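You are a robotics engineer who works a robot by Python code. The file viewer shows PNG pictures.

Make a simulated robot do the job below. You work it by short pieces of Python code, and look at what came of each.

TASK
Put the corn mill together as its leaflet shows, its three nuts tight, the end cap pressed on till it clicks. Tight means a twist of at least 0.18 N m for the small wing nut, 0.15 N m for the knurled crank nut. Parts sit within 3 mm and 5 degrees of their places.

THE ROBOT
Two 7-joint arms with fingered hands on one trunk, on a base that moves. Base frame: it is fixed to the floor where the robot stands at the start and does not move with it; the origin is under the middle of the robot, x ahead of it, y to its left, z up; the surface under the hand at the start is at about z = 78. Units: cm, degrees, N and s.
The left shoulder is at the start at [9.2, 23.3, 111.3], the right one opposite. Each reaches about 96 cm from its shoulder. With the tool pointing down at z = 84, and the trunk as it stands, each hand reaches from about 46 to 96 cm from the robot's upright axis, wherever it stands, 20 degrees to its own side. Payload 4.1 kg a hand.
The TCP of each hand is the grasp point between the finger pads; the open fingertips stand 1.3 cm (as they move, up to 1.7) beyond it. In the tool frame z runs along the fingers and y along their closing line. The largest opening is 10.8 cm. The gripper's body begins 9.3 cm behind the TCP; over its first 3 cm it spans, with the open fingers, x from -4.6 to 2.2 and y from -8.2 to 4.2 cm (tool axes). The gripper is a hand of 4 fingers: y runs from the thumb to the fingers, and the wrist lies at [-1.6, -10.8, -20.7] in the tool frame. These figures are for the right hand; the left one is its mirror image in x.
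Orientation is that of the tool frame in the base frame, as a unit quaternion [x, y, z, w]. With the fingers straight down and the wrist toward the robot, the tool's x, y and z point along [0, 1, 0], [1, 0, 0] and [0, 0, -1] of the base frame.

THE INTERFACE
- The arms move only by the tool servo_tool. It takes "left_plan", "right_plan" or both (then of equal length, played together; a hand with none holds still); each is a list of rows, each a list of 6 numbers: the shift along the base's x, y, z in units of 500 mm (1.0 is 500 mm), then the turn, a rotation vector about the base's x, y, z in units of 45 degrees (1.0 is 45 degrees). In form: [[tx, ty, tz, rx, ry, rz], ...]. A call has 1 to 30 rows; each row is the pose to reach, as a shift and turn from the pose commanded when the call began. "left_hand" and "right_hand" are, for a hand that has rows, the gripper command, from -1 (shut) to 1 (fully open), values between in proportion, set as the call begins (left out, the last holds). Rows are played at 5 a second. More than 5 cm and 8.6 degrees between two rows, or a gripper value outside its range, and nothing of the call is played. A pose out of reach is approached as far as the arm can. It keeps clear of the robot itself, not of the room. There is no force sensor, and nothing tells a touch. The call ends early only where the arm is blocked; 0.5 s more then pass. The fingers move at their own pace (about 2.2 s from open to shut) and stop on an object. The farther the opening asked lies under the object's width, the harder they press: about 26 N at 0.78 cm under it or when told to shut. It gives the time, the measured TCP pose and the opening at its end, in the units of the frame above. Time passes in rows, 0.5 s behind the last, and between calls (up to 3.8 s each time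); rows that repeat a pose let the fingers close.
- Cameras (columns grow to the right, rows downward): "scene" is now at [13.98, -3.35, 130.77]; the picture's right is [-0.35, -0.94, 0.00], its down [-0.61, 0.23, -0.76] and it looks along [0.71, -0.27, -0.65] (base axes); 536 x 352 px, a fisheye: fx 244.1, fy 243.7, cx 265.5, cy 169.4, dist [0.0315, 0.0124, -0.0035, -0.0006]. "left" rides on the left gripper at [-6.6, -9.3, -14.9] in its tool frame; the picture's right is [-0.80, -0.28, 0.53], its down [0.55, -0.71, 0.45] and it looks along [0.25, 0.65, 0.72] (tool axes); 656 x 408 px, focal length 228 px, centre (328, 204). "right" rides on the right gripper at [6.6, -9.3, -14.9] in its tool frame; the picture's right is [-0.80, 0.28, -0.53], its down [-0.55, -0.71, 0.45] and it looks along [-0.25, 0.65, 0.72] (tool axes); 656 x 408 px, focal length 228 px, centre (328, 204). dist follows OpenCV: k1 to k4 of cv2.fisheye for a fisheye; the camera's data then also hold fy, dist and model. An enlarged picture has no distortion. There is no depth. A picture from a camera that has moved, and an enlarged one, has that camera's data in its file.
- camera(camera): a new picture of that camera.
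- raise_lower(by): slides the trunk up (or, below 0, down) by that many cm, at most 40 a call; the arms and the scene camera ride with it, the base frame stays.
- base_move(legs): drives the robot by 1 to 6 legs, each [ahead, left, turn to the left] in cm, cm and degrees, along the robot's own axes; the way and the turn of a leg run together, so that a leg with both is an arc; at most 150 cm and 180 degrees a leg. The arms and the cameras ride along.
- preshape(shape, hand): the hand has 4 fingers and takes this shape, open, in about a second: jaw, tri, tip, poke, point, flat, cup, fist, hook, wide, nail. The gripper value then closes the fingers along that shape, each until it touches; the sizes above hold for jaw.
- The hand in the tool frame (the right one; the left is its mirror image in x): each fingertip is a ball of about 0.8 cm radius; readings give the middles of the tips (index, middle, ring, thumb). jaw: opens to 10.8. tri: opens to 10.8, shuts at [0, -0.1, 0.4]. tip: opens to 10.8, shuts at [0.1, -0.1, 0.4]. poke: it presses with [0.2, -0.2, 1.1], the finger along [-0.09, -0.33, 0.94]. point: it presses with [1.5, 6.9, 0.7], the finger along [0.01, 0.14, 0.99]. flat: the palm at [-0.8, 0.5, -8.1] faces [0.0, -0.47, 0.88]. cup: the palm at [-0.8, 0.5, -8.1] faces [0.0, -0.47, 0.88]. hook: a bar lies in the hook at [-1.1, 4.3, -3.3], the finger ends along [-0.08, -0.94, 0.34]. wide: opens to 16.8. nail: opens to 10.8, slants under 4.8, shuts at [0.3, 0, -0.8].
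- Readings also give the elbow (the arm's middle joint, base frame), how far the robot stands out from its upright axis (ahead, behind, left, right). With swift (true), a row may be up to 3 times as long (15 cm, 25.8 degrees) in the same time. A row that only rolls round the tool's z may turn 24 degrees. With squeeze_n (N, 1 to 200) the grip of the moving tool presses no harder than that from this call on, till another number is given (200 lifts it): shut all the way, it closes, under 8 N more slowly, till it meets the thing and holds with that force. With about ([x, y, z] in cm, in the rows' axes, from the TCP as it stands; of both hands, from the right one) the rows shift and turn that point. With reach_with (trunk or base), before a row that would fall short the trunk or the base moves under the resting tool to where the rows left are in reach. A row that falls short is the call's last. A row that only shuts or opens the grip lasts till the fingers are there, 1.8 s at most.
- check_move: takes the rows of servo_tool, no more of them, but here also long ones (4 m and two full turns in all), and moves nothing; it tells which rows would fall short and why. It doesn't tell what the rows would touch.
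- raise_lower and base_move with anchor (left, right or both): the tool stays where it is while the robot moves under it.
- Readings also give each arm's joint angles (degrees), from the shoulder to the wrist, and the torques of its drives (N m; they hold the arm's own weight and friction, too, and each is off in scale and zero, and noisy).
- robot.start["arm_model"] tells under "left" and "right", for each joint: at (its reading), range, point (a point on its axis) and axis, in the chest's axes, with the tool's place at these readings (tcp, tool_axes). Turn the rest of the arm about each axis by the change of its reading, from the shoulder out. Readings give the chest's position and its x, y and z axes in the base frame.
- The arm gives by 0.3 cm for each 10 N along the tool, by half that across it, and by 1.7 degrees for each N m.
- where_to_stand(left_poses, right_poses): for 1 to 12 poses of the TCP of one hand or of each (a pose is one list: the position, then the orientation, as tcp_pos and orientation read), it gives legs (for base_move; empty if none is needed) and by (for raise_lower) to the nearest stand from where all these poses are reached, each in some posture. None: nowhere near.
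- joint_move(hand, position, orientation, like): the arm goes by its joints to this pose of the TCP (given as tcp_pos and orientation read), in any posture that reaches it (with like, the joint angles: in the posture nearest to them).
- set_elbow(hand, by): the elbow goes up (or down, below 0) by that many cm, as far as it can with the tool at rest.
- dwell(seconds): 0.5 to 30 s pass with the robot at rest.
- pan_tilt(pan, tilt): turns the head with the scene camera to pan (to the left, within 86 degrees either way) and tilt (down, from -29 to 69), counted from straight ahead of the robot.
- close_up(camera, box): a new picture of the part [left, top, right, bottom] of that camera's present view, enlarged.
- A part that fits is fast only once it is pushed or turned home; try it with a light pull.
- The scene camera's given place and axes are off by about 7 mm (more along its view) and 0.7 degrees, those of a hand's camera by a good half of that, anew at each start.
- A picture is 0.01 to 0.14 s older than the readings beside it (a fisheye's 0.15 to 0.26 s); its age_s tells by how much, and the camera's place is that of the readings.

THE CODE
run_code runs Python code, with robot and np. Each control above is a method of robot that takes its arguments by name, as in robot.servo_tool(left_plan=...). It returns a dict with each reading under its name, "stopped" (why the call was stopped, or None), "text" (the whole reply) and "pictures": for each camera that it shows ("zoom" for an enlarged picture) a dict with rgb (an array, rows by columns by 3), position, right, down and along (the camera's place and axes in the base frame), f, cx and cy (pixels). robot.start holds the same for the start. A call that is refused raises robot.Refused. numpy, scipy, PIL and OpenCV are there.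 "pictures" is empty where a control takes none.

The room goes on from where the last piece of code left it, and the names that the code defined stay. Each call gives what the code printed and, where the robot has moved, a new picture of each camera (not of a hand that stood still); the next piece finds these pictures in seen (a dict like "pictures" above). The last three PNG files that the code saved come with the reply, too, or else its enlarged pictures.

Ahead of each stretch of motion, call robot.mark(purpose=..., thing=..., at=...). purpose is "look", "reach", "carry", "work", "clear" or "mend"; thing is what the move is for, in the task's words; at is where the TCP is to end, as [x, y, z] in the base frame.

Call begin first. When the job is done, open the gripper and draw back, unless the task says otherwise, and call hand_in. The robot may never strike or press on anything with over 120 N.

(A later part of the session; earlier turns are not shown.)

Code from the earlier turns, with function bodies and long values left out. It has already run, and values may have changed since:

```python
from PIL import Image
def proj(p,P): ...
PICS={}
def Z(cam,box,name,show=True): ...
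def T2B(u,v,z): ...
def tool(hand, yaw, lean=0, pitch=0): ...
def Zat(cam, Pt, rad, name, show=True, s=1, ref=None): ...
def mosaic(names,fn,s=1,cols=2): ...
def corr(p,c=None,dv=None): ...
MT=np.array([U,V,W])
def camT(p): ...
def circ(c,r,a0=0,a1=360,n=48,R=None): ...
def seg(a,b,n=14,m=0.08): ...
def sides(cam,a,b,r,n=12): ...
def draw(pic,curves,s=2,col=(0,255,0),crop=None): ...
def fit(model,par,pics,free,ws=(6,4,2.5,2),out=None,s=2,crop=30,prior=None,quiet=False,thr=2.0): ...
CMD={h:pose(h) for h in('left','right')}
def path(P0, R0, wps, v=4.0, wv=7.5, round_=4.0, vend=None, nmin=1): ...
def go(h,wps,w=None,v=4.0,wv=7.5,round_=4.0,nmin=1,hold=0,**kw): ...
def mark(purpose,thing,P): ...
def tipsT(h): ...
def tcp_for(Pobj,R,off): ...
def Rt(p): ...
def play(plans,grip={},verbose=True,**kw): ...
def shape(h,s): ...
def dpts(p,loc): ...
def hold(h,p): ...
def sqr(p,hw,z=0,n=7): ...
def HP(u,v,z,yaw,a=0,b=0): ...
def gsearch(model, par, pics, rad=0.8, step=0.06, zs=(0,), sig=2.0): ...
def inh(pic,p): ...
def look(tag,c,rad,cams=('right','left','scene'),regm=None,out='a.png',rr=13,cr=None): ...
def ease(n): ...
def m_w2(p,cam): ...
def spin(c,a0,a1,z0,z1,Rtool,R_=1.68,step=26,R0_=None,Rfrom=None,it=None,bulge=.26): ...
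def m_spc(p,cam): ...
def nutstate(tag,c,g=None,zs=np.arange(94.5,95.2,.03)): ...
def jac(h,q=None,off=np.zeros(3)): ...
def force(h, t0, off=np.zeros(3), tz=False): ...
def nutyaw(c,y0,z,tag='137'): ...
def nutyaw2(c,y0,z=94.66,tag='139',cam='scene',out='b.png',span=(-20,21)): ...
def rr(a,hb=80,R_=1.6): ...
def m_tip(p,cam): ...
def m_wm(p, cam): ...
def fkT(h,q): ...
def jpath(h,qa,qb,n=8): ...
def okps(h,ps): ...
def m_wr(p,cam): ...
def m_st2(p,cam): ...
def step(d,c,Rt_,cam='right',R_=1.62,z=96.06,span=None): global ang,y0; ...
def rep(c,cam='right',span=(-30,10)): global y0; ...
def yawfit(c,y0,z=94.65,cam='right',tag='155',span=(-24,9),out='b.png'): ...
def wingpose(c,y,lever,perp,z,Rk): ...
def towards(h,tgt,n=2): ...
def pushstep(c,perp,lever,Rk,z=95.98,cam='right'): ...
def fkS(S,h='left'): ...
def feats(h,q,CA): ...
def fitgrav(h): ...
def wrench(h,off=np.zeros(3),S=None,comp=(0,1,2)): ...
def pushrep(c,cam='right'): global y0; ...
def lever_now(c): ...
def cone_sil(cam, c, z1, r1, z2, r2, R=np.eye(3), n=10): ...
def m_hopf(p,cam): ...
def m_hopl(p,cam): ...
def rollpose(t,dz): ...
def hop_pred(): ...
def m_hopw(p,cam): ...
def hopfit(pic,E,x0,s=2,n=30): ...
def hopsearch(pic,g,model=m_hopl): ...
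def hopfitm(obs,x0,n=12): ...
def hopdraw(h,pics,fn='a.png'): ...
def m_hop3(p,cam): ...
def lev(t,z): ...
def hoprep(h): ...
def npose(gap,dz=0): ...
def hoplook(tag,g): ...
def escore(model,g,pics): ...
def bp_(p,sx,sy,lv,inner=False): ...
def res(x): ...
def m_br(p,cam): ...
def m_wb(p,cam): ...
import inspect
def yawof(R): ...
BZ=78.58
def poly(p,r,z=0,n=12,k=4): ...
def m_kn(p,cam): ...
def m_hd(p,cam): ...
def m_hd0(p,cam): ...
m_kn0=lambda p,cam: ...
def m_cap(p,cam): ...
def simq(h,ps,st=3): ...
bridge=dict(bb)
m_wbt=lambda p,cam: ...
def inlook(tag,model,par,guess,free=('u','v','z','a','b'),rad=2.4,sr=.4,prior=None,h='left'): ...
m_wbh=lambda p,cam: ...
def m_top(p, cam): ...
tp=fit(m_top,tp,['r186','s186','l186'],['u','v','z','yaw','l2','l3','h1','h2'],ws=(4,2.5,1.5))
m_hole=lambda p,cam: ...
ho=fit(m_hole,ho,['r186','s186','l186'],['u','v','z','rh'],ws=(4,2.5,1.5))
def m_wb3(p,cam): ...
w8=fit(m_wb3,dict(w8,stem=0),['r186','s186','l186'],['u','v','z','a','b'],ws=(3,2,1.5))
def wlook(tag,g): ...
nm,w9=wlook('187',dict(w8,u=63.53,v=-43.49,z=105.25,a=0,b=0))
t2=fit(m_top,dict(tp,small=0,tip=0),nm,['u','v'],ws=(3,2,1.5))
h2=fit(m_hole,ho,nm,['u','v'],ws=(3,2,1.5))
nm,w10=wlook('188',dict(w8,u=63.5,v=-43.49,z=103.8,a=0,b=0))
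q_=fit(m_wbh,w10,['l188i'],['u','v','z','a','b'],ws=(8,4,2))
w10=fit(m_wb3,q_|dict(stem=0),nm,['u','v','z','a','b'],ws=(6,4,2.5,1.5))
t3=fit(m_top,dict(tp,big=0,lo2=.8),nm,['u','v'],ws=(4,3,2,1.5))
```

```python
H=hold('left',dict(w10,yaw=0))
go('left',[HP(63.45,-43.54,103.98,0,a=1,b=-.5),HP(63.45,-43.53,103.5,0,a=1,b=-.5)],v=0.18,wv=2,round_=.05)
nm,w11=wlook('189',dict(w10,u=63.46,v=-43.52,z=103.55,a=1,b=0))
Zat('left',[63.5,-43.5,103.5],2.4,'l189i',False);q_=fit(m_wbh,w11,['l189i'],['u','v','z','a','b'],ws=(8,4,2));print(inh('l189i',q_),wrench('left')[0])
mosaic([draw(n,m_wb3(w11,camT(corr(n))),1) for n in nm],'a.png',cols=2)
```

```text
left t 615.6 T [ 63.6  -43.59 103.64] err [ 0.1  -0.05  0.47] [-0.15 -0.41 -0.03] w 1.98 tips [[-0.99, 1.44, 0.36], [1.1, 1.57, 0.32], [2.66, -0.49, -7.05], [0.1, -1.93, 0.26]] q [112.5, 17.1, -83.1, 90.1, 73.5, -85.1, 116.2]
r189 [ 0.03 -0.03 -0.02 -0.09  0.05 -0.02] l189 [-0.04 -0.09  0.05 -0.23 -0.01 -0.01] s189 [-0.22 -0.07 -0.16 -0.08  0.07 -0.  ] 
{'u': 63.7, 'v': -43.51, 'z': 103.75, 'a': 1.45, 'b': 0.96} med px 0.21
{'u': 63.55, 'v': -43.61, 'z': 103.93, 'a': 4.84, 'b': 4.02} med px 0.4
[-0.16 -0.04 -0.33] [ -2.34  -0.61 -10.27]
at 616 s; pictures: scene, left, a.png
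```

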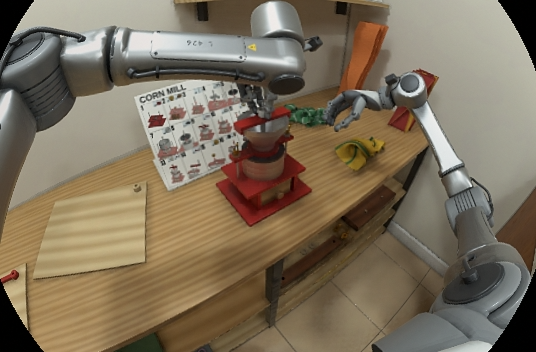

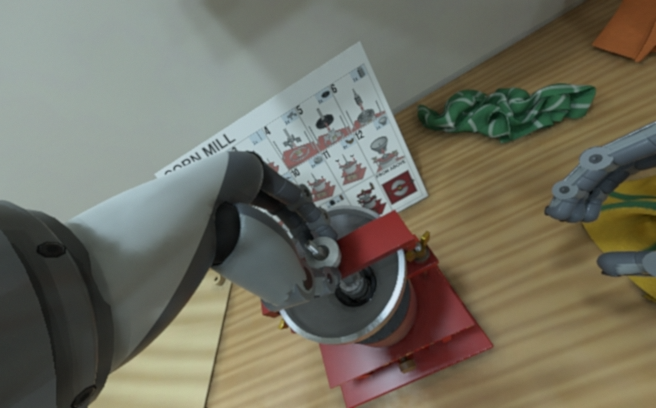

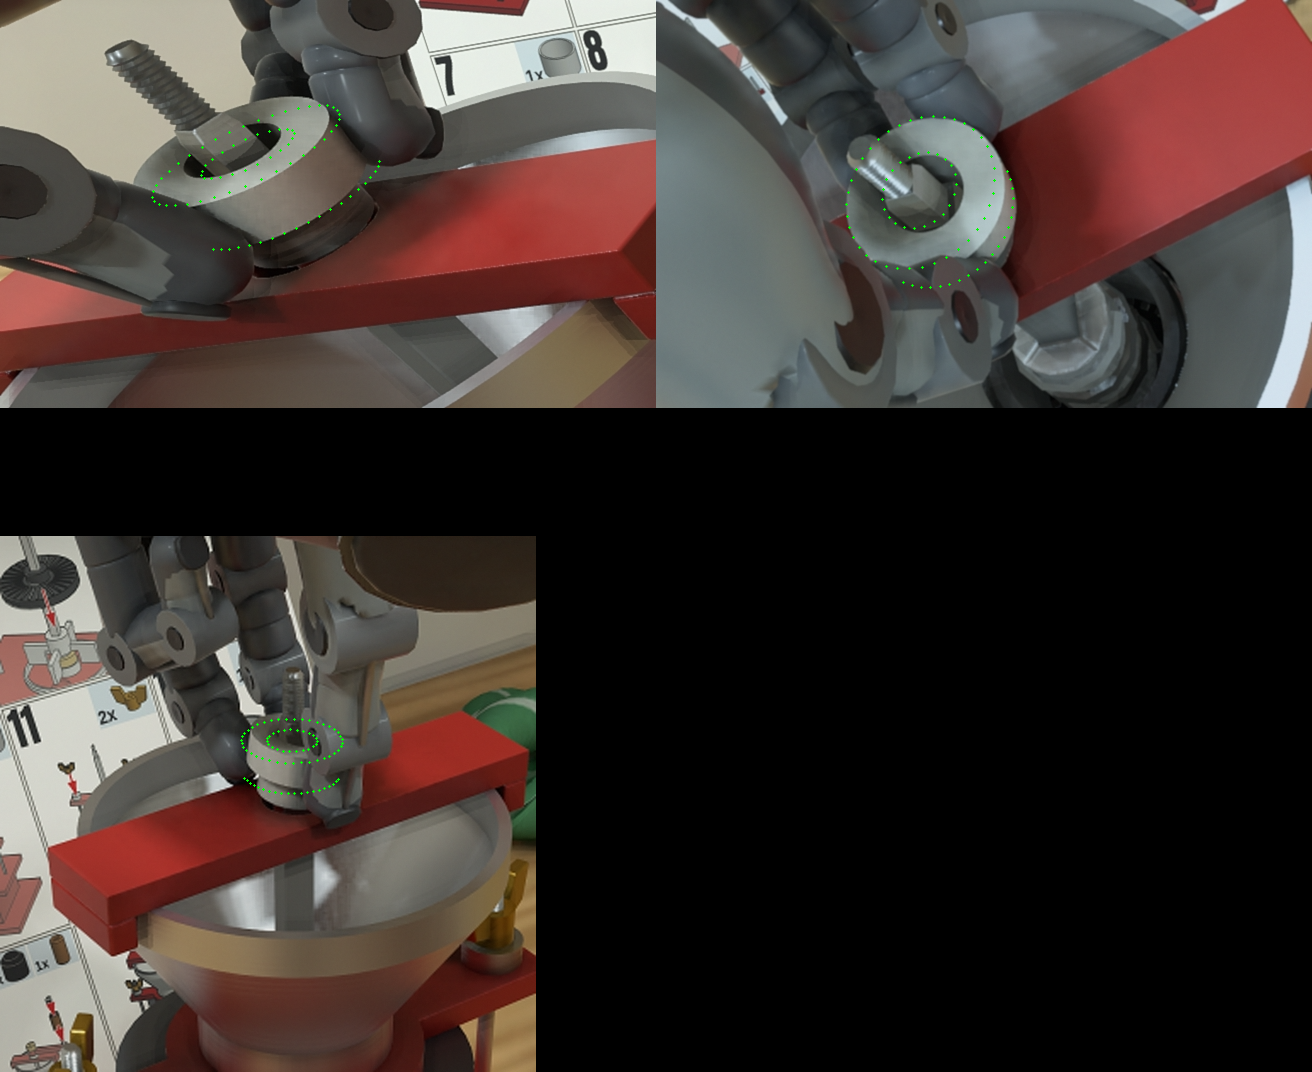

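```python
w11=fit(m_wb3,q_|dict(stem=0),nm,['u','v','z','a','b'],ws=(6,4,2.5,1.5));print('bottom',dpts(w11,[[0,0,-1.8]]))
t3=fit(m_top,dict(tp,big=0,lo2=.8),nm,['u','v'],ws=(6,4,3,2,1.5))
nb=look('189b',[63.5,-43.5,101.5],8.5,cams=('right','scene'),out=None)
bb=fit(m_br,dict(bridge,hole=0,f=.55),nb,['u','v','z','yaw','a','b'],prior={'b':(0,1),'a':(0,2)})
print(tipsT('left'))
Zat('right',[63.5,-43.5,102.6],2.0,'r189z',False)
p=robot.camera(camera='scene')['pictures']['scene'];c=proj(p,T2B(63.5,-43.5,102.6))[0];Z('scene',[c[0]-12,c[1]-10,c[0]+12,c[1]+10],'s189z',False)
mosaic([draw(n,m_hole(dict(h2,u=bb['u'],v=bb['v']),0)+m_wb3(w11,camT(corr(n)))+m_top(t3,camT(corr(n))),1) for n in ['r189','s189']]+[Image.fromarray(PICS['r189z']['rgb']),draw('s189z',m_wb3(w11,camT(corr('s189z'))),3,crop=120)],'a.png',cols=2)
```

```text
{'u': 63.46, 'v': -43.65, 'z': 103.97, 'a': 8.13, 'b': -3.53} med px 0.21
bottom [[ 63.57 -43.4  102.19]]
{'u': 63.54, 'v': -43.45} med px 0.41
r189b [ 0.04 -0.04 -0.02 -0.12  0.04 -0.02] s189b [-0.19 -0.09 -0.16 -0.1   0.04  0.01] 
{'u': 63.44, 'v': -43.49, 'z': 102.14, 'yaw': 90.64, 'a': 0.01, 'b': -0.04} med px 0.25
[[ 65.04 -44.63 103.45]
 [ 65.18 -42.56 103.16]
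 [ 63.06 -39.84 110.17]
 [ 61.67 -43.54 103.35]]
at 616 s; pictures: a.png
```

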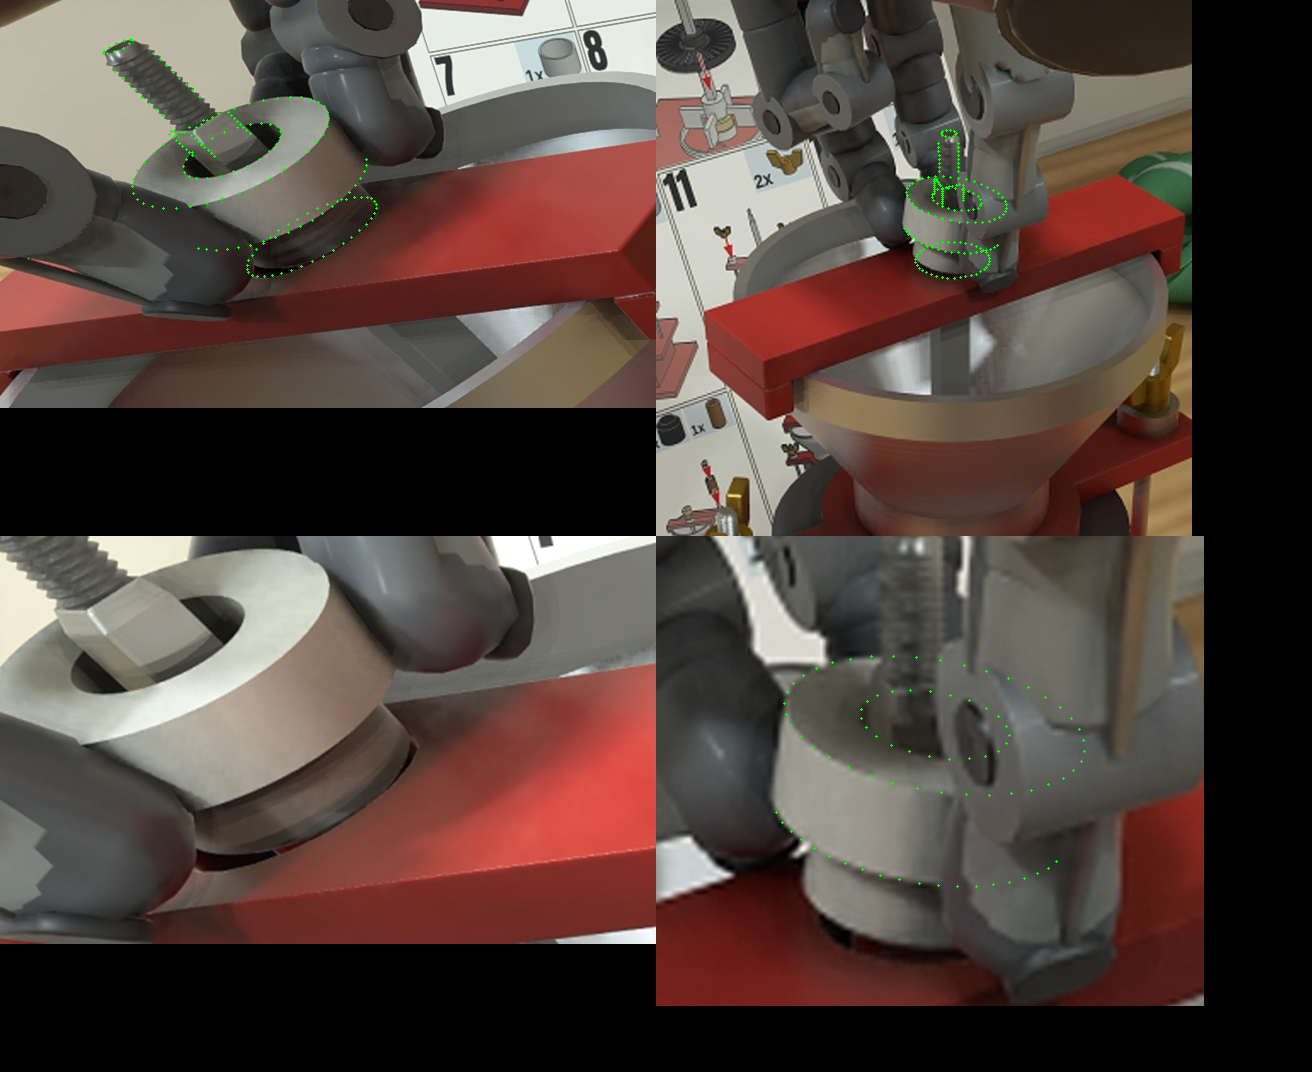

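```python
Pc,Rc=CMD['left']
play({'left':[(Pc+[0.03,0.08,0.3],Rc),(Pc+[0.03,0.15,0.55],Rc),(Pc+[0.03,0.15,0.6],Rc)]},{'left':3.6})
nm=look('190',[63.5,-43.5,102.8],3.6,out=None)
best=[]
for z in (103.05,103.5,103.95):
    p=gsearch(m_wb3,dict(w11,u=63.5,v=-43.48,z=z,a=0,b=0),nm,.2,.04,zs=(-.1,0,.1));p=fit(m_wb3,p,nm,['u','v','z','a','b'],ws=(5,2.5,1.5),quiet=True);best.append((escore(m_wb3,p,nm),p))
s,w12=max(best,key=lambda t:t[0]);print(s,{k:round(w12[k],2) for k in 'uvzab'})
mosaic([draw(n,m_wb3(w12,camT(corr(n))),1) for n in nm],'a.png',cols=2)
```

```text
left t 616.7 T [ 63.61 -43.28 103.73] err [ 0.08  0.12 -0.04] [-0.08  0.09 -0.07] w 3.52 tips [[-1.04, 2.55, 0.39], [0.99, 2.34, 0.35], [2.68, -0.57, -6.63], [0.2, -2.68, 0.29]] q [112.5, 17.5, -82.7, 90.4, 73.9, -85.3, 116.1]
r190 [ 0.04 -0.08 -0.01 -0.21  0.03 -0.01] l190 [-0.03 -0.06 -0.02 -0.04 -0.07 -0.05] s190 [-0.17 -0.07 -0.15 -0.09  0.04 -0.01] 
21.32654836262765 {'u': 63.48, 'v': -43.48, 'z': 103.07, 'a': -0.11, 'b': 0.22}
at 617 s; pictures: scene, left, a.png
```

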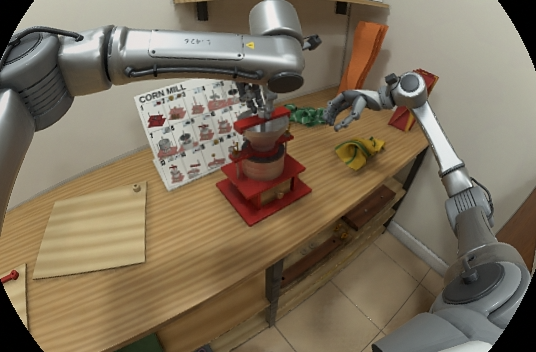

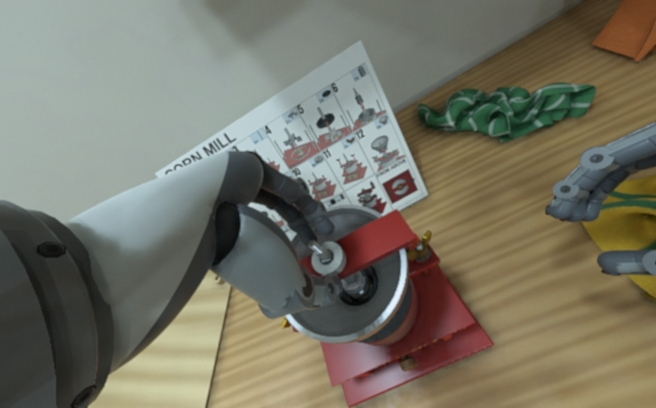

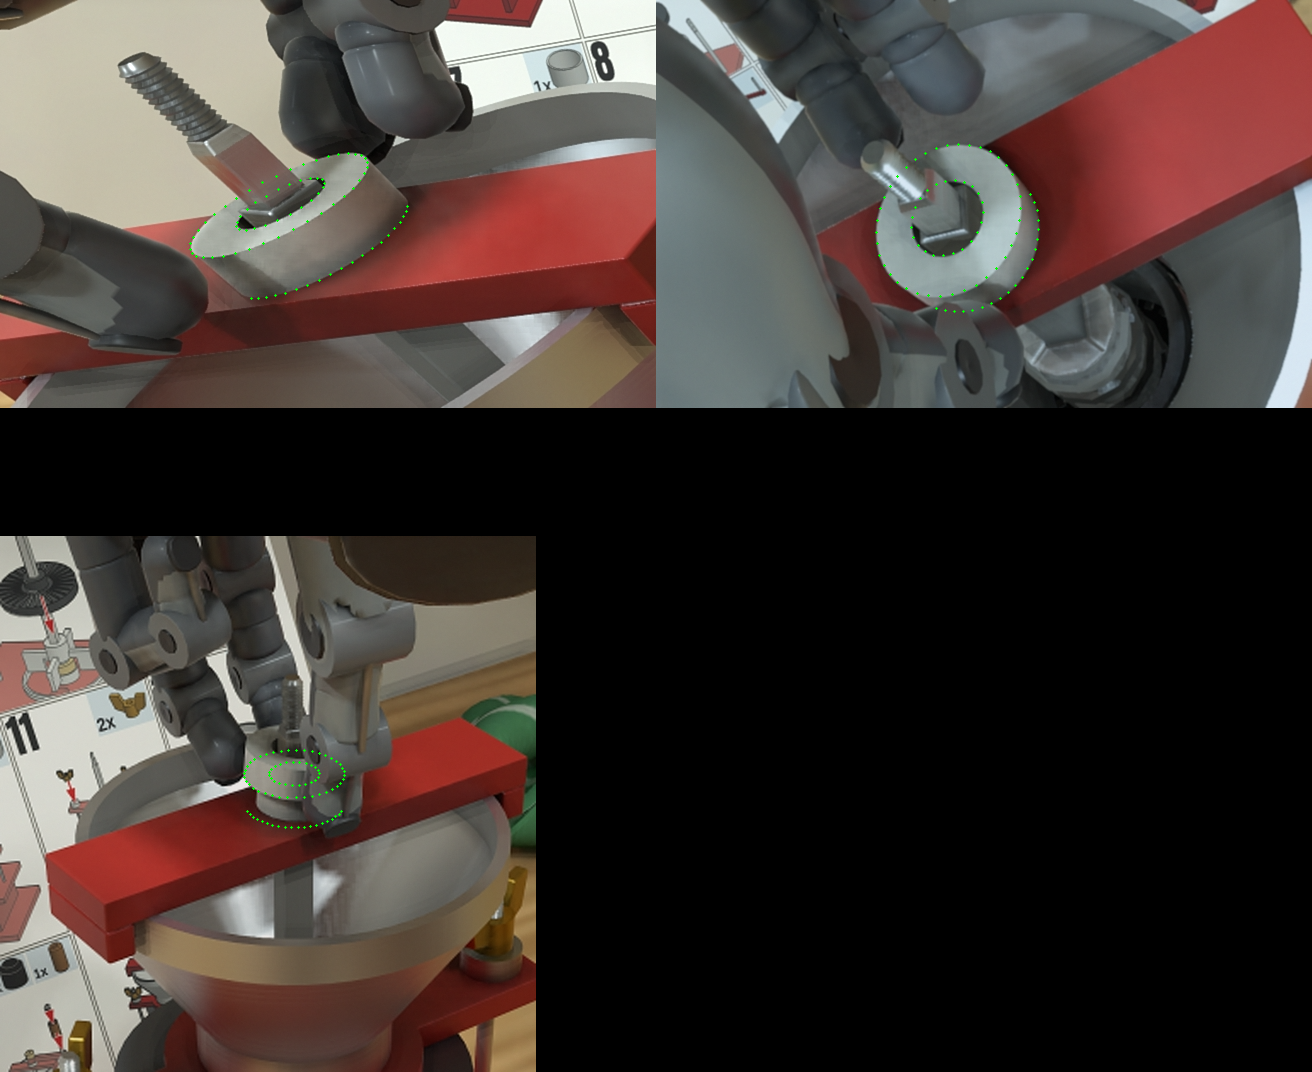

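```python
import linecache
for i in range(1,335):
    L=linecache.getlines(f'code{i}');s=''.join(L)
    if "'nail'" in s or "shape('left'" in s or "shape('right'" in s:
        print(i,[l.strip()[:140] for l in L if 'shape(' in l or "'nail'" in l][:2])
```

```text
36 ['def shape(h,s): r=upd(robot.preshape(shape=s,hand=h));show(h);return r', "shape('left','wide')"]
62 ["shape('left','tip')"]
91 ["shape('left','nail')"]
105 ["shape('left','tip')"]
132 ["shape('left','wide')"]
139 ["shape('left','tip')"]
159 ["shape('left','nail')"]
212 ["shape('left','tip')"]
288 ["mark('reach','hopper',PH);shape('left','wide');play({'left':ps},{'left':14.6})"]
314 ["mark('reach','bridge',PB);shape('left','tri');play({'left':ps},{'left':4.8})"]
at 617 s; pictures: none, as the robot has not moved
```

```python
def m_cr(p,cam):
    # origin: centre of the hub's top; x toward the pin
    q0=p.get('ref',p);c=Rt(q0).T@(cam-np.array([q0['u'],q0['v'],q0['z']]));sy=np.sign(c[1]);cs=[];D=lambda *k:dpts(p,k);use=p.get('use','hsabp');zb=-p['hh'];R=Rt(p)
    az=np.degrees(np.arctan2(c[1],c[0]))
    def arc(cx,r,z,a0,a1,n,skip=None):
        a=np.linspace(a0,a1,n);out=[]
        P=circ(D([cx,0,z])[0],r,a0,a1,n,R)
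        if skip is None: return [P]
        k=np.abs((a-skip[0]+180)%360-180)>skip[1];idx=np.flatnonzero(k)
        return [P[g] for g in np.split(idx,np.flatnonzero(np.diff(idx)>1)+1) if len(g)>2]
    if 'h' in use: cs+=arc(0,p['Rh'],0,0,360,40)+arc(0,p['Rh'],zb,az-70,az+70,20,(0,35))
    if 's' in use: cs+=sqr(p,p['hw'],0,5)
    if 'a' in use:
        for x0,x1 in p.get('xs',[(1.9,p['L']-1.4)]):
            n=max(4,int((x1-x0)*2.5))
            cs+=[seg(*D([x0,-sy*p['W'],zb+p['ha']-.03],[x1,-sy*p['W'],zb+p['ha']-.03]),n),seg(*D([x0,sy*p['W'],zb+p['ha']-.03],[x1,sy*p['W'],zb+p['ha']-.03]),n),seg(*D([x0,sy*p['W'],zb+.03],[x1,sy*p['W'],zb+.03]),n)]
    az2=np.degrees(np.arctan2(c[1],c[0]-p['L']))
    if 'b' in use: cs+=arc(p['L'],p['Rb'],zb+p['hb'],az2-130,az2+130,26)+arc(p['L'],p['Rb'],zb,az2-70,az2+70,16,(180,45))
    if 'p' in use: cs+=sides(cam,*D([p['L'],0,zb+p['hb']+.3],[p['L'],0,zb+p['hp']-.3]),p['rp'],14)+arc(p['L'],p['rt'],zb+p['hp'],0,360,12)
    return cs
cr=dict(u=71.64,v=35.71,z=79.88,yaw=90.6,a=0,b=0,hh=1.3,Rh=1.5,hw=.34,L=10.55,W=.6,ha=.9,Rb=.9,hb=1.1,rp=.38,rt=.2,hp=7.0)
best=[(escore(m_cr,dict(cr,hp=hp,use='p'),['l176p']),hp) for hp in np.arange(5,8.5,.05)];cr['hp']=max(best)[1];cr['ref']=dict(cr)
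mm=lambda p,cam:m_cr(dict(p,hh=p['z']-BZ),cam)
pics=['l176c','l176h','l176p']
cr=fit(mm,cr,pics,['u','v','z','yaw','Rh','hw','L','W','ha','Rb','hb','rp','hp'],ws=(12,8,5,3,2));cr['hh']=cr['z']-BZ
mosaic([draw(n,m_cr(cr,camT(corr(n))),1) for n in pics+['l177p']],'a.png',cols=2)
```

```text
Traceback (most recent call last):
  File "code342", line 25, in <module>
    cr=fit(mm,cr,pics,['u','v','z','yaw','Rh','hw','L','W','ha','Rb','hb','rp','hp'],ws=(12,8,5,3,2));cr['hh']=cr['z']-BZ
  File "code15", line 47, in fit
    x0=np.array([par[k] for k in free],float);so=least_squares(res,x0,loss='soft_l1',f_scale=.5,max_nfev=20);par.update(zip(free,map(float,so.x)))
                                                 ~~~~~~~~~~~~~^^^^^^^^^^^^^^^^^^^^^^^^^^^^^^^^^^^^^^^^^^^^^^
  File "code15", line 43, in res
    r=[((pj(p,np.vstack(model(pp,camT(p))))-E)*N).sum(1)*ok for p,(E,N,ok) in zip(ps,data)]
         ~~~~~~~~~~~~~~~~~~~~~~~~~~~~~~~~~~^~
ValueError: operands could not be broadcast together with shapes (208,2) (205,2)
at 617 s; pictures: none, as the robot has not moved
```

```python
def m_cr(p,cam):
    # origin: centre of the hub's top; x toward the pin
    q0=p.get('ref',p);c=Rt(q0).T@(cam-np.array([q0['u'],q0['v'],q0['z']]));sy=np.sign(c[1]);cs=[];D=lambda *k:dpts(p,k);use=p.get('use','hsabp');zb=-p['hh'];R=Rt(p)
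    az=np.degrees(np.arctan2(c[1],c[0]))
    def arc(cx,r,z,a0,a1,n,skip=None):
        a=np.linspace(a0,a1,n)
        P=circ(D([cx,0,z])[0],r,a0,a1,n,R)
        if skip is None: return [P]
        k=np.abs((a-skip[0]+180)%360-180)>skip[1];idx=np.flatnonzero(k)
        return [P[g] for g in np.split(idx,np.flatnonzero(np.diff(idx)>1)+1) if len(g)>2]
    if 'h' in use: cs+=arc(0,p['Rh'],0,0,360,40)+arc(0,p['Rh'],zb,az-70,az+70,20,(0,35))
    if 's' in use: cs+=sqr(p,p['hw'],0,5)
    if 'a' in use:
        for x0,x1 in p.get('xs',[(1.9,9.1)]):
            n=max(4,int((x1-x0)*2.5))
            cs+=[seg(*D([x0,-sy*p['W'],zb+p['ha']-.03],[x1,-sy*p['W'],zb+p['ha']-.03]),n),seg(*D([x0,sy*p['W'],zb+p['ha']-.03],[x1,sy*p['W'],zb+p['ha']-.03]),n),seg(*D([x0,sy*p['W'],zb+.03],[x1,sy*p['W'],zb+.03]),n)]
    az2=np.degrees(np.arctan2(c[1],c[0]-10.5))
    if 'b' in use: cs+=arc(p['L'],p['Rb'],zb+p['hb'],az2-130,az2+130,26)+arc(p['L'],p['Rb'],zb,az2-70,az2+70,16,(180,45))
    if 'p' in use: cs+=sides(cam,*D([p['L'],0,zb+p['hb']+.3],[p['L'],0,zb+p['hp']-.3]),p['rp'],14)+arc(p['L'],p['rt'],zb+p['hp'],0,360,12)
    return cs
cr=fit(mm,cr,pics,['u','v','z','yaw','Rh','hw','L','W','ha','Rb','hb','rp','hp'],ws=(12,8,5,3,2));cr['hh']=cr['z']-BZ
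mosaic([draw(n,m_cr(cr,camT(corr(n))),1) for n in pics+['l177p']],'a.png',cols=2)
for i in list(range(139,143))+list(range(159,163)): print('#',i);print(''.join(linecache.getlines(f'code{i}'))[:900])
```

```text
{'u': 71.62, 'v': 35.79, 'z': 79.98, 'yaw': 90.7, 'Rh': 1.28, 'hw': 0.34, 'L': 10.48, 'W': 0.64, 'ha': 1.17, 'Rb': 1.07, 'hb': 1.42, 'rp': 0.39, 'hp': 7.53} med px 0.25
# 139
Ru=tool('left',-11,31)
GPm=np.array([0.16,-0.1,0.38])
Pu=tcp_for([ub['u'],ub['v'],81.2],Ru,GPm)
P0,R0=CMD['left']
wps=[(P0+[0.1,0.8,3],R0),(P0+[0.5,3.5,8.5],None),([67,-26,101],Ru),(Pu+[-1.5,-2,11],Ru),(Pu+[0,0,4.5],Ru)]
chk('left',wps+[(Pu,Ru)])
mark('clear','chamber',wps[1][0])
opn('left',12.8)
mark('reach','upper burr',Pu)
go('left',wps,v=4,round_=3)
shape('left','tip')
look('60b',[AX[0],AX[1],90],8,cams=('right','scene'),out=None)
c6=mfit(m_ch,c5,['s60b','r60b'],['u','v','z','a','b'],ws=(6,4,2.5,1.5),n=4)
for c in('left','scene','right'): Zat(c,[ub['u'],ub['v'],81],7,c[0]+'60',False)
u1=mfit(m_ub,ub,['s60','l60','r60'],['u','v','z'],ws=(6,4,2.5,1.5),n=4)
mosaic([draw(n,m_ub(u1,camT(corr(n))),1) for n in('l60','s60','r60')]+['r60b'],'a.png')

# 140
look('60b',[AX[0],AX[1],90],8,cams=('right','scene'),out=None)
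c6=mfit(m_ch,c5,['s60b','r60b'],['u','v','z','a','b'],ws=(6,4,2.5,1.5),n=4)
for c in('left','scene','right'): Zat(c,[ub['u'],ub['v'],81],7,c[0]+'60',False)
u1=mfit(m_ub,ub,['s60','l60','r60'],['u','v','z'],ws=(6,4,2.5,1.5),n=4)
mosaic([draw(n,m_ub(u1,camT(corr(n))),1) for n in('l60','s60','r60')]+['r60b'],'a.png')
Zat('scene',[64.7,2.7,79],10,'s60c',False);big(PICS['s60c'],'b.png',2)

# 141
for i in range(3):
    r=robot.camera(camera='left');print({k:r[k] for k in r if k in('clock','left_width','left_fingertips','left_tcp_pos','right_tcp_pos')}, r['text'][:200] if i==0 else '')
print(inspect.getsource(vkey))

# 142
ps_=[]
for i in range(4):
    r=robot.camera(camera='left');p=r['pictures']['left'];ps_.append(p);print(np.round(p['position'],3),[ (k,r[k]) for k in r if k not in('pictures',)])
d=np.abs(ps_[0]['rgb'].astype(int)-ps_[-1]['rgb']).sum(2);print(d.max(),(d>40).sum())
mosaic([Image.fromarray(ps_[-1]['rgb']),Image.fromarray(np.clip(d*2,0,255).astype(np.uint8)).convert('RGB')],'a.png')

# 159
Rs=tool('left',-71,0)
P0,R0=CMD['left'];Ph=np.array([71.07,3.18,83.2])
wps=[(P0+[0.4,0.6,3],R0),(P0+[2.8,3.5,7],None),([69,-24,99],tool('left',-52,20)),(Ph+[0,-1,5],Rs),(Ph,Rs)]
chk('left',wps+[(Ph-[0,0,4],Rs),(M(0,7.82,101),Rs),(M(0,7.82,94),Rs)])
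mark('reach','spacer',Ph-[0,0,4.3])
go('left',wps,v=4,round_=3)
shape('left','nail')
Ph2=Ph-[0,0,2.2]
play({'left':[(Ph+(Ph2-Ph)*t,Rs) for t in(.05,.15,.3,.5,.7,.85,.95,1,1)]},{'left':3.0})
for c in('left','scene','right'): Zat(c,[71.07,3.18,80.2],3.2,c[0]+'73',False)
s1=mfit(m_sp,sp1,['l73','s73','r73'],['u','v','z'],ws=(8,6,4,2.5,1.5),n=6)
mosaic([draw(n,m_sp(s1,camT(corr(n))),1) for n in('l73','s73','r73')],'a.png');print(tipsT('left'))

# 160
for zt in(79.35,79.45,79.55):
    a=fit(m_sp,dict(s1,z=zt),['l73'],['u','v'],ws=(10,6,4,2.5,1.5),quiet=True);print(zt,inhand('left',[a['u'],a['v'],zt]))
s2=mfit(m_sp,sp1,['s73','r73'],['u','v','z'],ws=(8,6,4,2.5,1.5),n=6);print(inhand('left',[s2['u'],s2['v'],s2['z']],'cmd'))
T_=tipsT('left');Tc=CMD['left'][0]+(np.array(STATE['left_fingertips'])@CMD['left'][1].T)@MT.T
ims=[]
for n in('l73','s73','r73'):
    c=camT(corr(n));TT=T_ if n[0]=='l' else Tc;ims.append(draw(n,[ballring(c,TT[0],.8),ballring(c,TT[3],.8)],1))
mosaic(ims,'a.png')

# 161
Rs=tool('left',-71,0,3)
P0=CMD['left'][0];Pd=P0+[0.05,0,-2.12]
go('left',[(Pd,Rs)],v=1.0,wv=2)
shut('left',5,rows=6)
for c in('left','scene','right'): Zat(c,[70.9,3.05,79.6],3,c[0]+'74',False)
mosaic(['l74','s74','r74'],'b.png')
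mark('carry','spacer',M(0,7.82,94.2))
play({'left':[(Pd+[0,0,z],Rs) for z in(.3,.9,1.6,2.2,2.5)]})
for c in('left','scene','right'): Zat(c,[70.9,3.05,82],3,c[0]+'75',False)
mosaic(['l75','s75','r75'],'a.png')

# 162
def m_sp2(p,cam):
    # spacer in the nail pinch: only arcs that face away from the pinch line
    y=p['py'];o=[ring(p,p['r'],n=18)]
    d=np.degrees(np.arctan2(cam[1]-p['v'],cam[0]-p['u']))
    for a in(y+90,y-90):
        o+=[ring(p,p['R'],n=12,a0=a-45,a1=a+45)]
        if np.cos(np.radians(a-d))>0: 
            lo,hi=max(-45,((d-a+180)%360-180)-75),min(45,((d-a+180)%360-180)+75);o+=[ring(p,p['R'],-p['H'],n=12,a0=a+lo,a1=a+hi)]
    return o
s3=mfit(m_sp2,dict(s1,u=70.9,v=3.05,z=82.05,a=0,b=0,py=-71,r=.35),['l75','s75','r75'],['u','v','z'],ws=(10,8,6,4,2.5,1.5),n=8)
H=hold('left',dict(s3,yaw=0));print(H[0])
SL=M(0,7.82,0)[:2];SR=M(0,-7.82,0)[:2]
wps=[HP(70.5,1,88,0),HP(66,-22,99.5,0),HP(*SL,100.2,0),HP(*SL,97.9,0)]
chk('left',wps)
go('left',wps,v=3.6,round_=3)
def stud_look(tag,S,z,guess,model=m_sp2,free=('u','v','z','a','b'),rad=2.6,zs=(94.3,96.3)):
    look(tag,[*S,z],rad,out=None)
at 617 s; pictures: a.png
```

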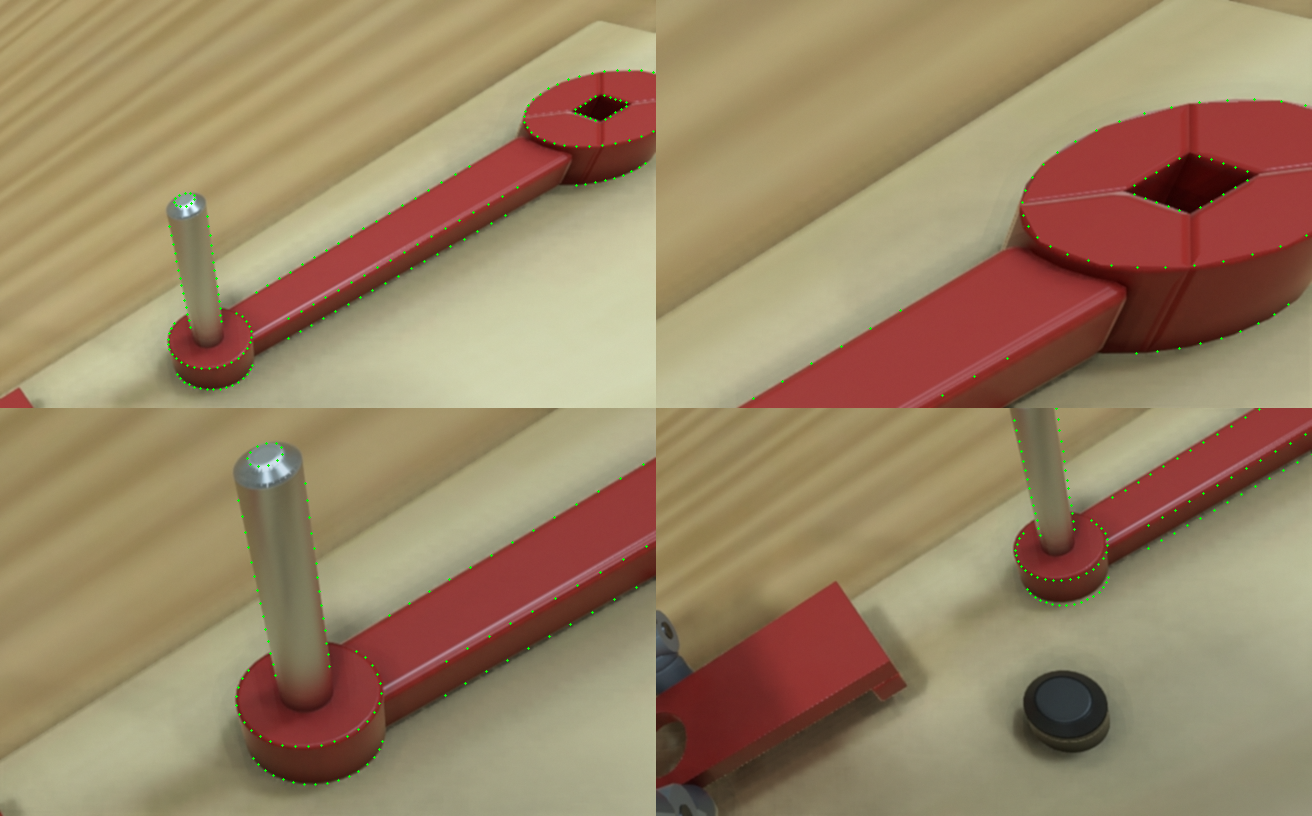

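```python
cr['ref']=dict(cr)
Rk=tool('left',0.7,0,3);GX=5.45
Cg=dpts(cr,[[GX,0,-cr['hh']]])[0]   # arm's underside at the grip
Pk=tcp_for(Cg,Rk,[-.18,-.05,.23]);print(Cg,Pk)
P0,R0=CMD['left']
wps=[(P0+[0,0.6,6],None),([66,-25,111],tool('left',-8)),([70.5,10,103],tool('left',-10)),(Pk+[0,-1.5,12],Rk),(Pk+[0,0,8],Rk),(Pk+[0,0,3.5],Rk)]
ps=path(*CMD['left'],wps,4.6,7.5,3);ok=okps('left',ps);print(len(ps),ok);assert ok[0]
mark('reach','crank',Pk)
play({'left':ps})
shape('left','nail')
Zat('left',dpts(cr,[[0,0,-.5]])[0],2.6,'l191h',False);Zat('left',dpts(cr,[[5,0,0]])[0],7.5,'l191',False)
c1=gsearch(m_cr,dict(cr,use='hs'),['l191h'],.5);c1['ref']=dict(c1)
c1=fit(m_cr,dict(c1,use='hsa',xs=[(1.9,5)]),['l191h','l191'],['u','v','yaw'],ws=(5,3,2))
print(inh('l191h',c1),inh('l191h',dpts(c1,[[GX,0,-1.4]])[0]))
mosaic([draw(n,m_cr(dict(c1,use='hsabp',xs=[(1.9,9)]),camT(corr(n))),1) for n in ['l191h','l191']],'a.png',cols=2)
```

```text
[71.55 41.24 78.58] [71.58 41.42 78.81]
24 (True, 'every row is in reach')
left t 622.6 T [71.65 41.59 82.23] err [ 0.07  0.16 -0.08] [ 0.08  0.3  -0.07] w 3.77 tips [[-0.93, 2.57, 0.38], [0.96, 2.55, 0.38], [2.73, -0.76, -5.99], [0.2, -2.68, 0.29]] q [68.6, 112.9, -109.6, 113.8, 36.7, -18.7, 76.3]
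left t 623.5 T [71.65 41.6  82.24] err [ 0.06  0.18 -0.07] [ 0.08  0.3  -0.07] w 9.99 tips [[-0.04, 6.13, 0.34], [1.0, -0.46, -4.89], [2.73, -0.76, -5.99], [0.69, -6.06, 0.23]] q [68.6, 112.9, -109.5, 113.8, 36.6, -18.7, 76.3]
{'u': 71.6, 'v': 35.74, 'yaw': 90.36} med px 0.27
[-5.85 -0.26  2.25] [-0.4  -0.32  3.66]
at 624 s; pictures: scene, left, a.png
```

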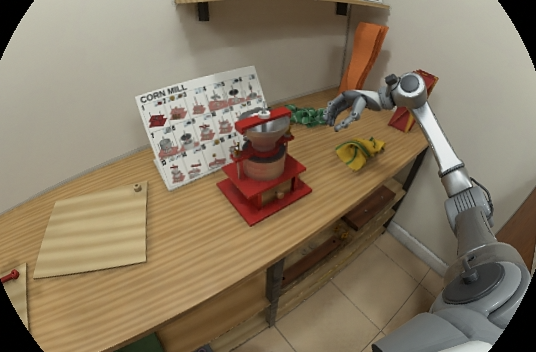

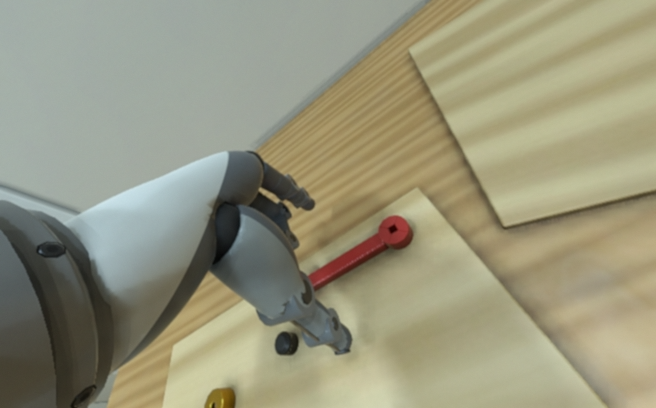

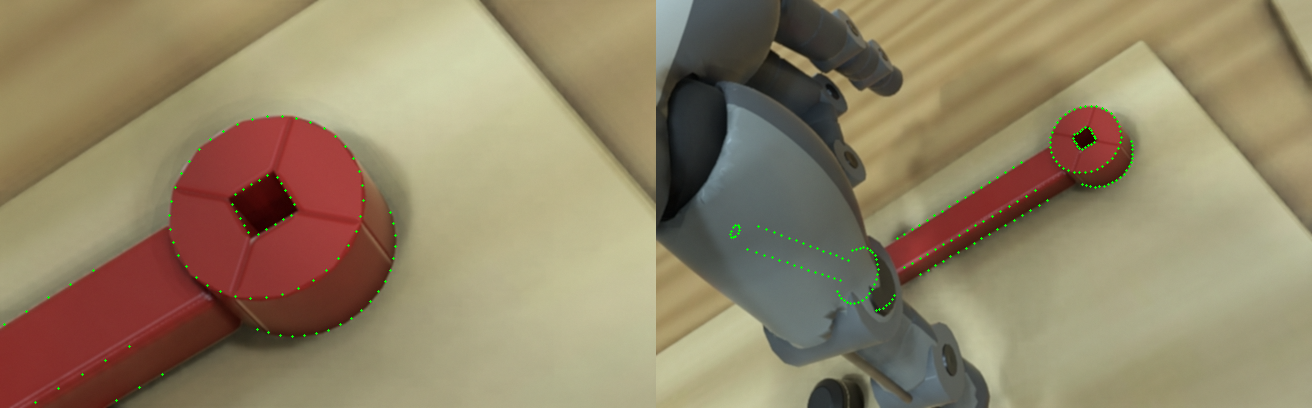

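```python
ih=inh('l191h',dpts(c1,[[GX,0,-1.4]])[0]);Pc,Rc=CMD['left']
d=MT@(Rc@(ih-np.array([-.18,-.05,.23])));Pk=Pc+d*[1,0.6,1];print(Pk)
zs=[3.35,3.2,3.0,2.75,2.45,2.1,1.7,1.3,.9,.55,.28,.1,0]
ps=[(np.r_[(Pc+(Pk-Pc)*min(1,(i+1)/5))[:2],Pk[2]+z],Rc) for i,z in enumerate(zs)]
play({'left':ps},{'left':2.5})
Zat('left',dpts(c1,[[2.5,0,-.5]])[0],4.2,'l192',False)
c2_=gsearch(m_cr,dict(c1,xs=[(1.9,4)]),['l192'],.4);c2_['ref']=dict(c2_);c2_=fit(m_cr,c2_,['l192'],['u','v','yaw'],ws=(5,3,2))
print(inh('l192',dpts(c2_,[[GX,0,-1.4]])[0]),wrench('left')[0])
Zat('left',dpts(c1,[[GX,0,-.8]])[0],2.2,'l192g',False)
mosaic([draw('l192',m_cr(c2_,camT(corr('l192'))),1),'l192g'],'a.png',cols=2)
```

```text
[71.5  41.29 78.87]
left t 628.4 T [71.52 41.43 78.99] err [0.02 0.14 0.12] [ 0.18  0.23 -0.07] w 2.47 tips [[-0.27, 1.96, -0.62], [1.01, -0.37, -5.03], [2.74, -0.77, -5.94], [0.05, -2.16, -0.9]] q [65.2, 109.6, -112.4, 109.6, 18.4, -14.5, 94.2]
{'u': 71.64, 'v': 35.82, 'yaw': 90.04} med px 0.49
[-0.23  0.04  0.33] [ 0.86 -0.01 -0.71]
at 628 s; pictures: scene, left, a.png
```

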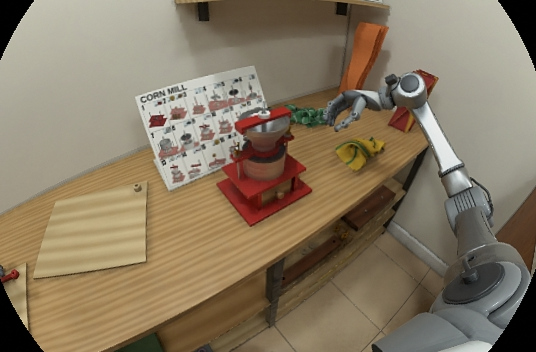

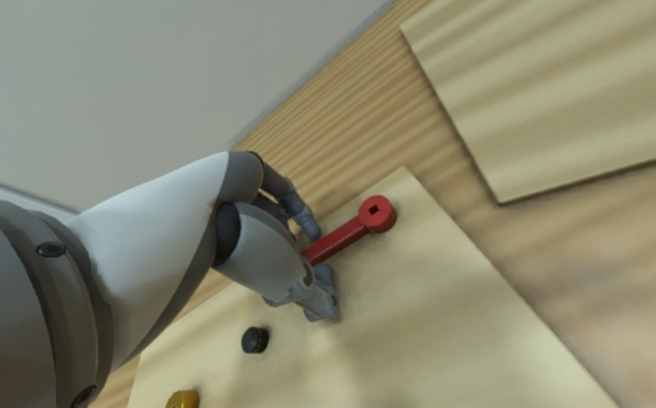

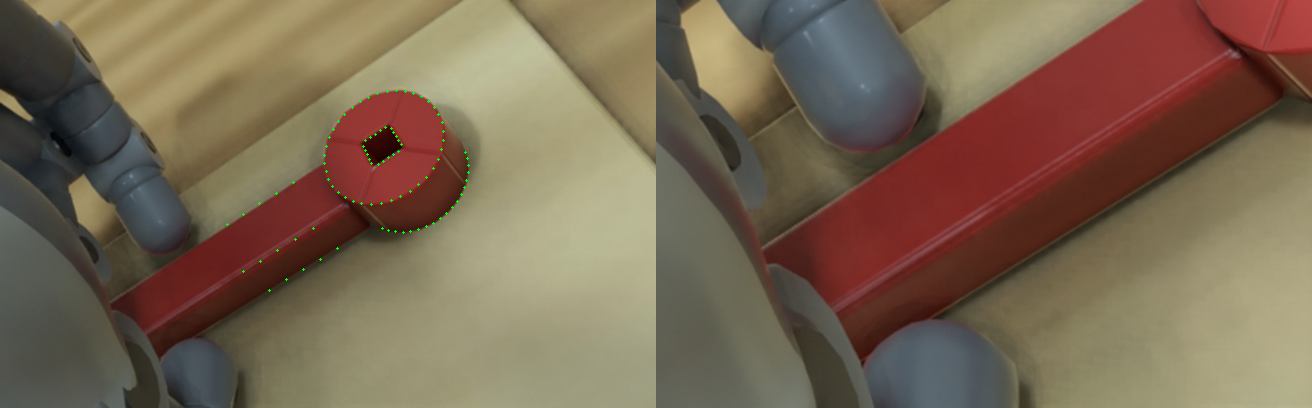

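```python
Pc,Rc=CMD['left'];Pk=Pc+[0.03,0,-0.22]
play({'left':[(Pk,Rc)]*7},{'left':0},squeeze_n=7)
print(wrench('left')[0])
def crlook(tag,g,free=('u','v','z','yaw','a','b'),ws=(6,4,2.5,1.5),sr=.4):
    Zat('left',dpts(g,[[2.2,0,-.5]])[0],4.0,tag,False);g=dict(g,use='hsa',xs=[(1.9,4.2)]);g['ref']=dict(g)
    p=gsearch(m_cr,g,[tag],sr,zs=(-.4,-.2,0,.2,.4));p=fit(m_cr,p,[tag],list(free),ws=ws)
    print(tag,'hub',inh(tag,p),'grip',inh(tag,dpts(p,[[GX,0,-1.4]])[0]),round(escore(m_cr,p,[tag]),1));return p,draw(tag,m_cr(p,camT(corr(tag))),1)
c3_,i1=crlook('l193',c2_,free=('u','v','yaw'))
mark('carry','crank',[64.9,-38.1,103.4])
play({'left':[(Pk+[0,0,z],Rc) for z in (.25,.7,1.2,1.6,1.8)]})
c4_,i2=crlook('l194',dict(c3_,z=c3_['z']+1.6))
mosaic([i1,i2],'a.png',cols=2)
```

```text
left t 630.2 T [71.74 41.36 78.78] err [0.21 0.07 0.13] [ 0.11  0.14 -0.07] w 1.07 tips [[-0.32, 1.22, -0.71], [0.84, -0.4, -5.92], [2.71, -0.73, -6.78], [-0.08, -1.52, -0.95]] q [64.9, 109.4, -112.4, 109.3, 17.7, -14.4, 95.0]
[-0.5  -0.03 -2.69]
{'u': 71.37, 'v': 35.69, 'yaw': 89.84} med px 0.59
l193 hub [-5.69 -0.29 -1.64] grip [-0.25 -0.3  -0.22] 25.2
left t 631.6 T [71.6  41.42 80.46] err [0.07 0.14 0.01] [ 0.18  0.23 -0.07] w 1.04 tips [[-0.32, 1.22, -0.71], [0.92, -0.25, -6.34], [2.68, -0.4, -7.14], [-0.08, -1.52, -0.95]] q [66.5, 111.2, -111.0, 112.0, 26.9, -16.5, 85.8]
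{'u': 71.5, 'v': 35.76, 'z': 81.73, 'yaw': 89.08, 'a': -0.42, 'b': 0.33} med px 0.26
l194 hub [-5.65 -0.11 -1.26] grip [-0.22 -0.06  0.21] 28.1
at 632 s; pictures: scene, left, a.png
```

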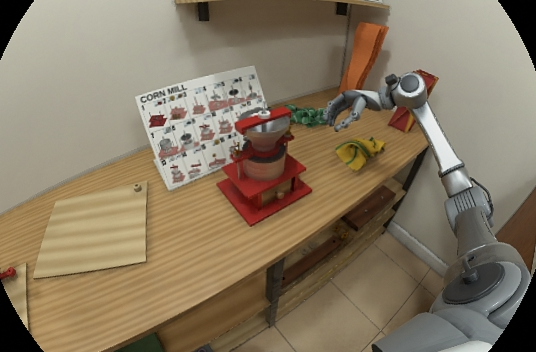

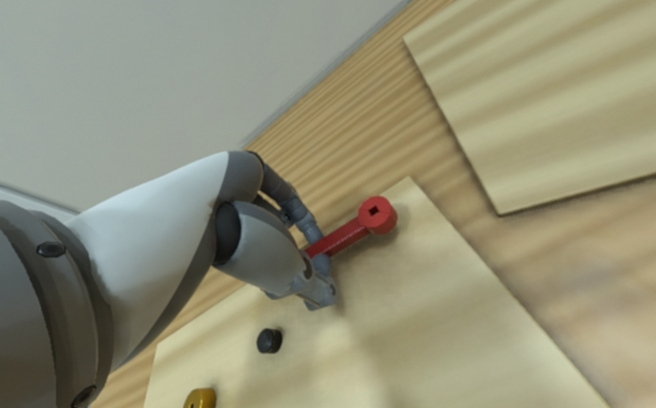

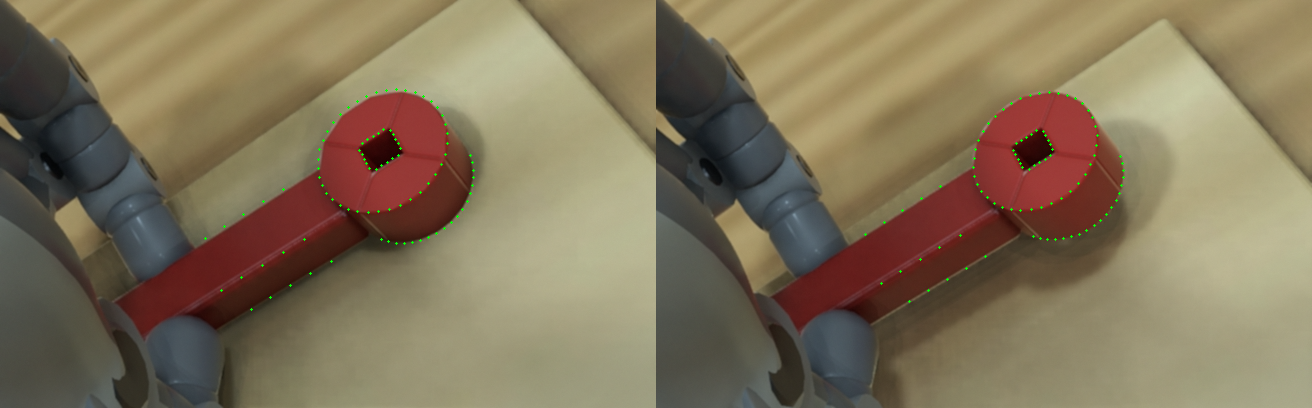

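```python
play({'left':[CMD['left']]*8},{'left':0},squeeze_n=12)
c5_,i1=crlook('l195',c4_,sr=.2)
Zat('left',dpts(c5_,[[GX,0,-.8]])[0],2.0,'l195g',False)
mosaic([i1,'l195g'],'a.png',cols=2)
```

```text
left t 633.7 T [71.61 41.41 80.45] err [0.08 0.12 0.  ] [ 0.08  0.3  -0.07] w 0.97 tips [[-0.34, 1.09, -0.81], [0.93, -0.32, -6.43], [2.68, -0.4, -7.14], [-0.08, -1.52, -0.95]] q [66.5, 111.2, -111.0, 112.0, 26.8, -16.5, 85.9]
{'u': 71.35, 'v': 35.73, 'z': 81.79, 'yaw': 88.46, 'a': -0.57, 'b': -0.53} med px 0.24
l195 hub [-5.65 -0.25 -1.33] grip [-0.22 -0.12  0.15] 28.5
at 634 s; pictures: scene, a.png
```

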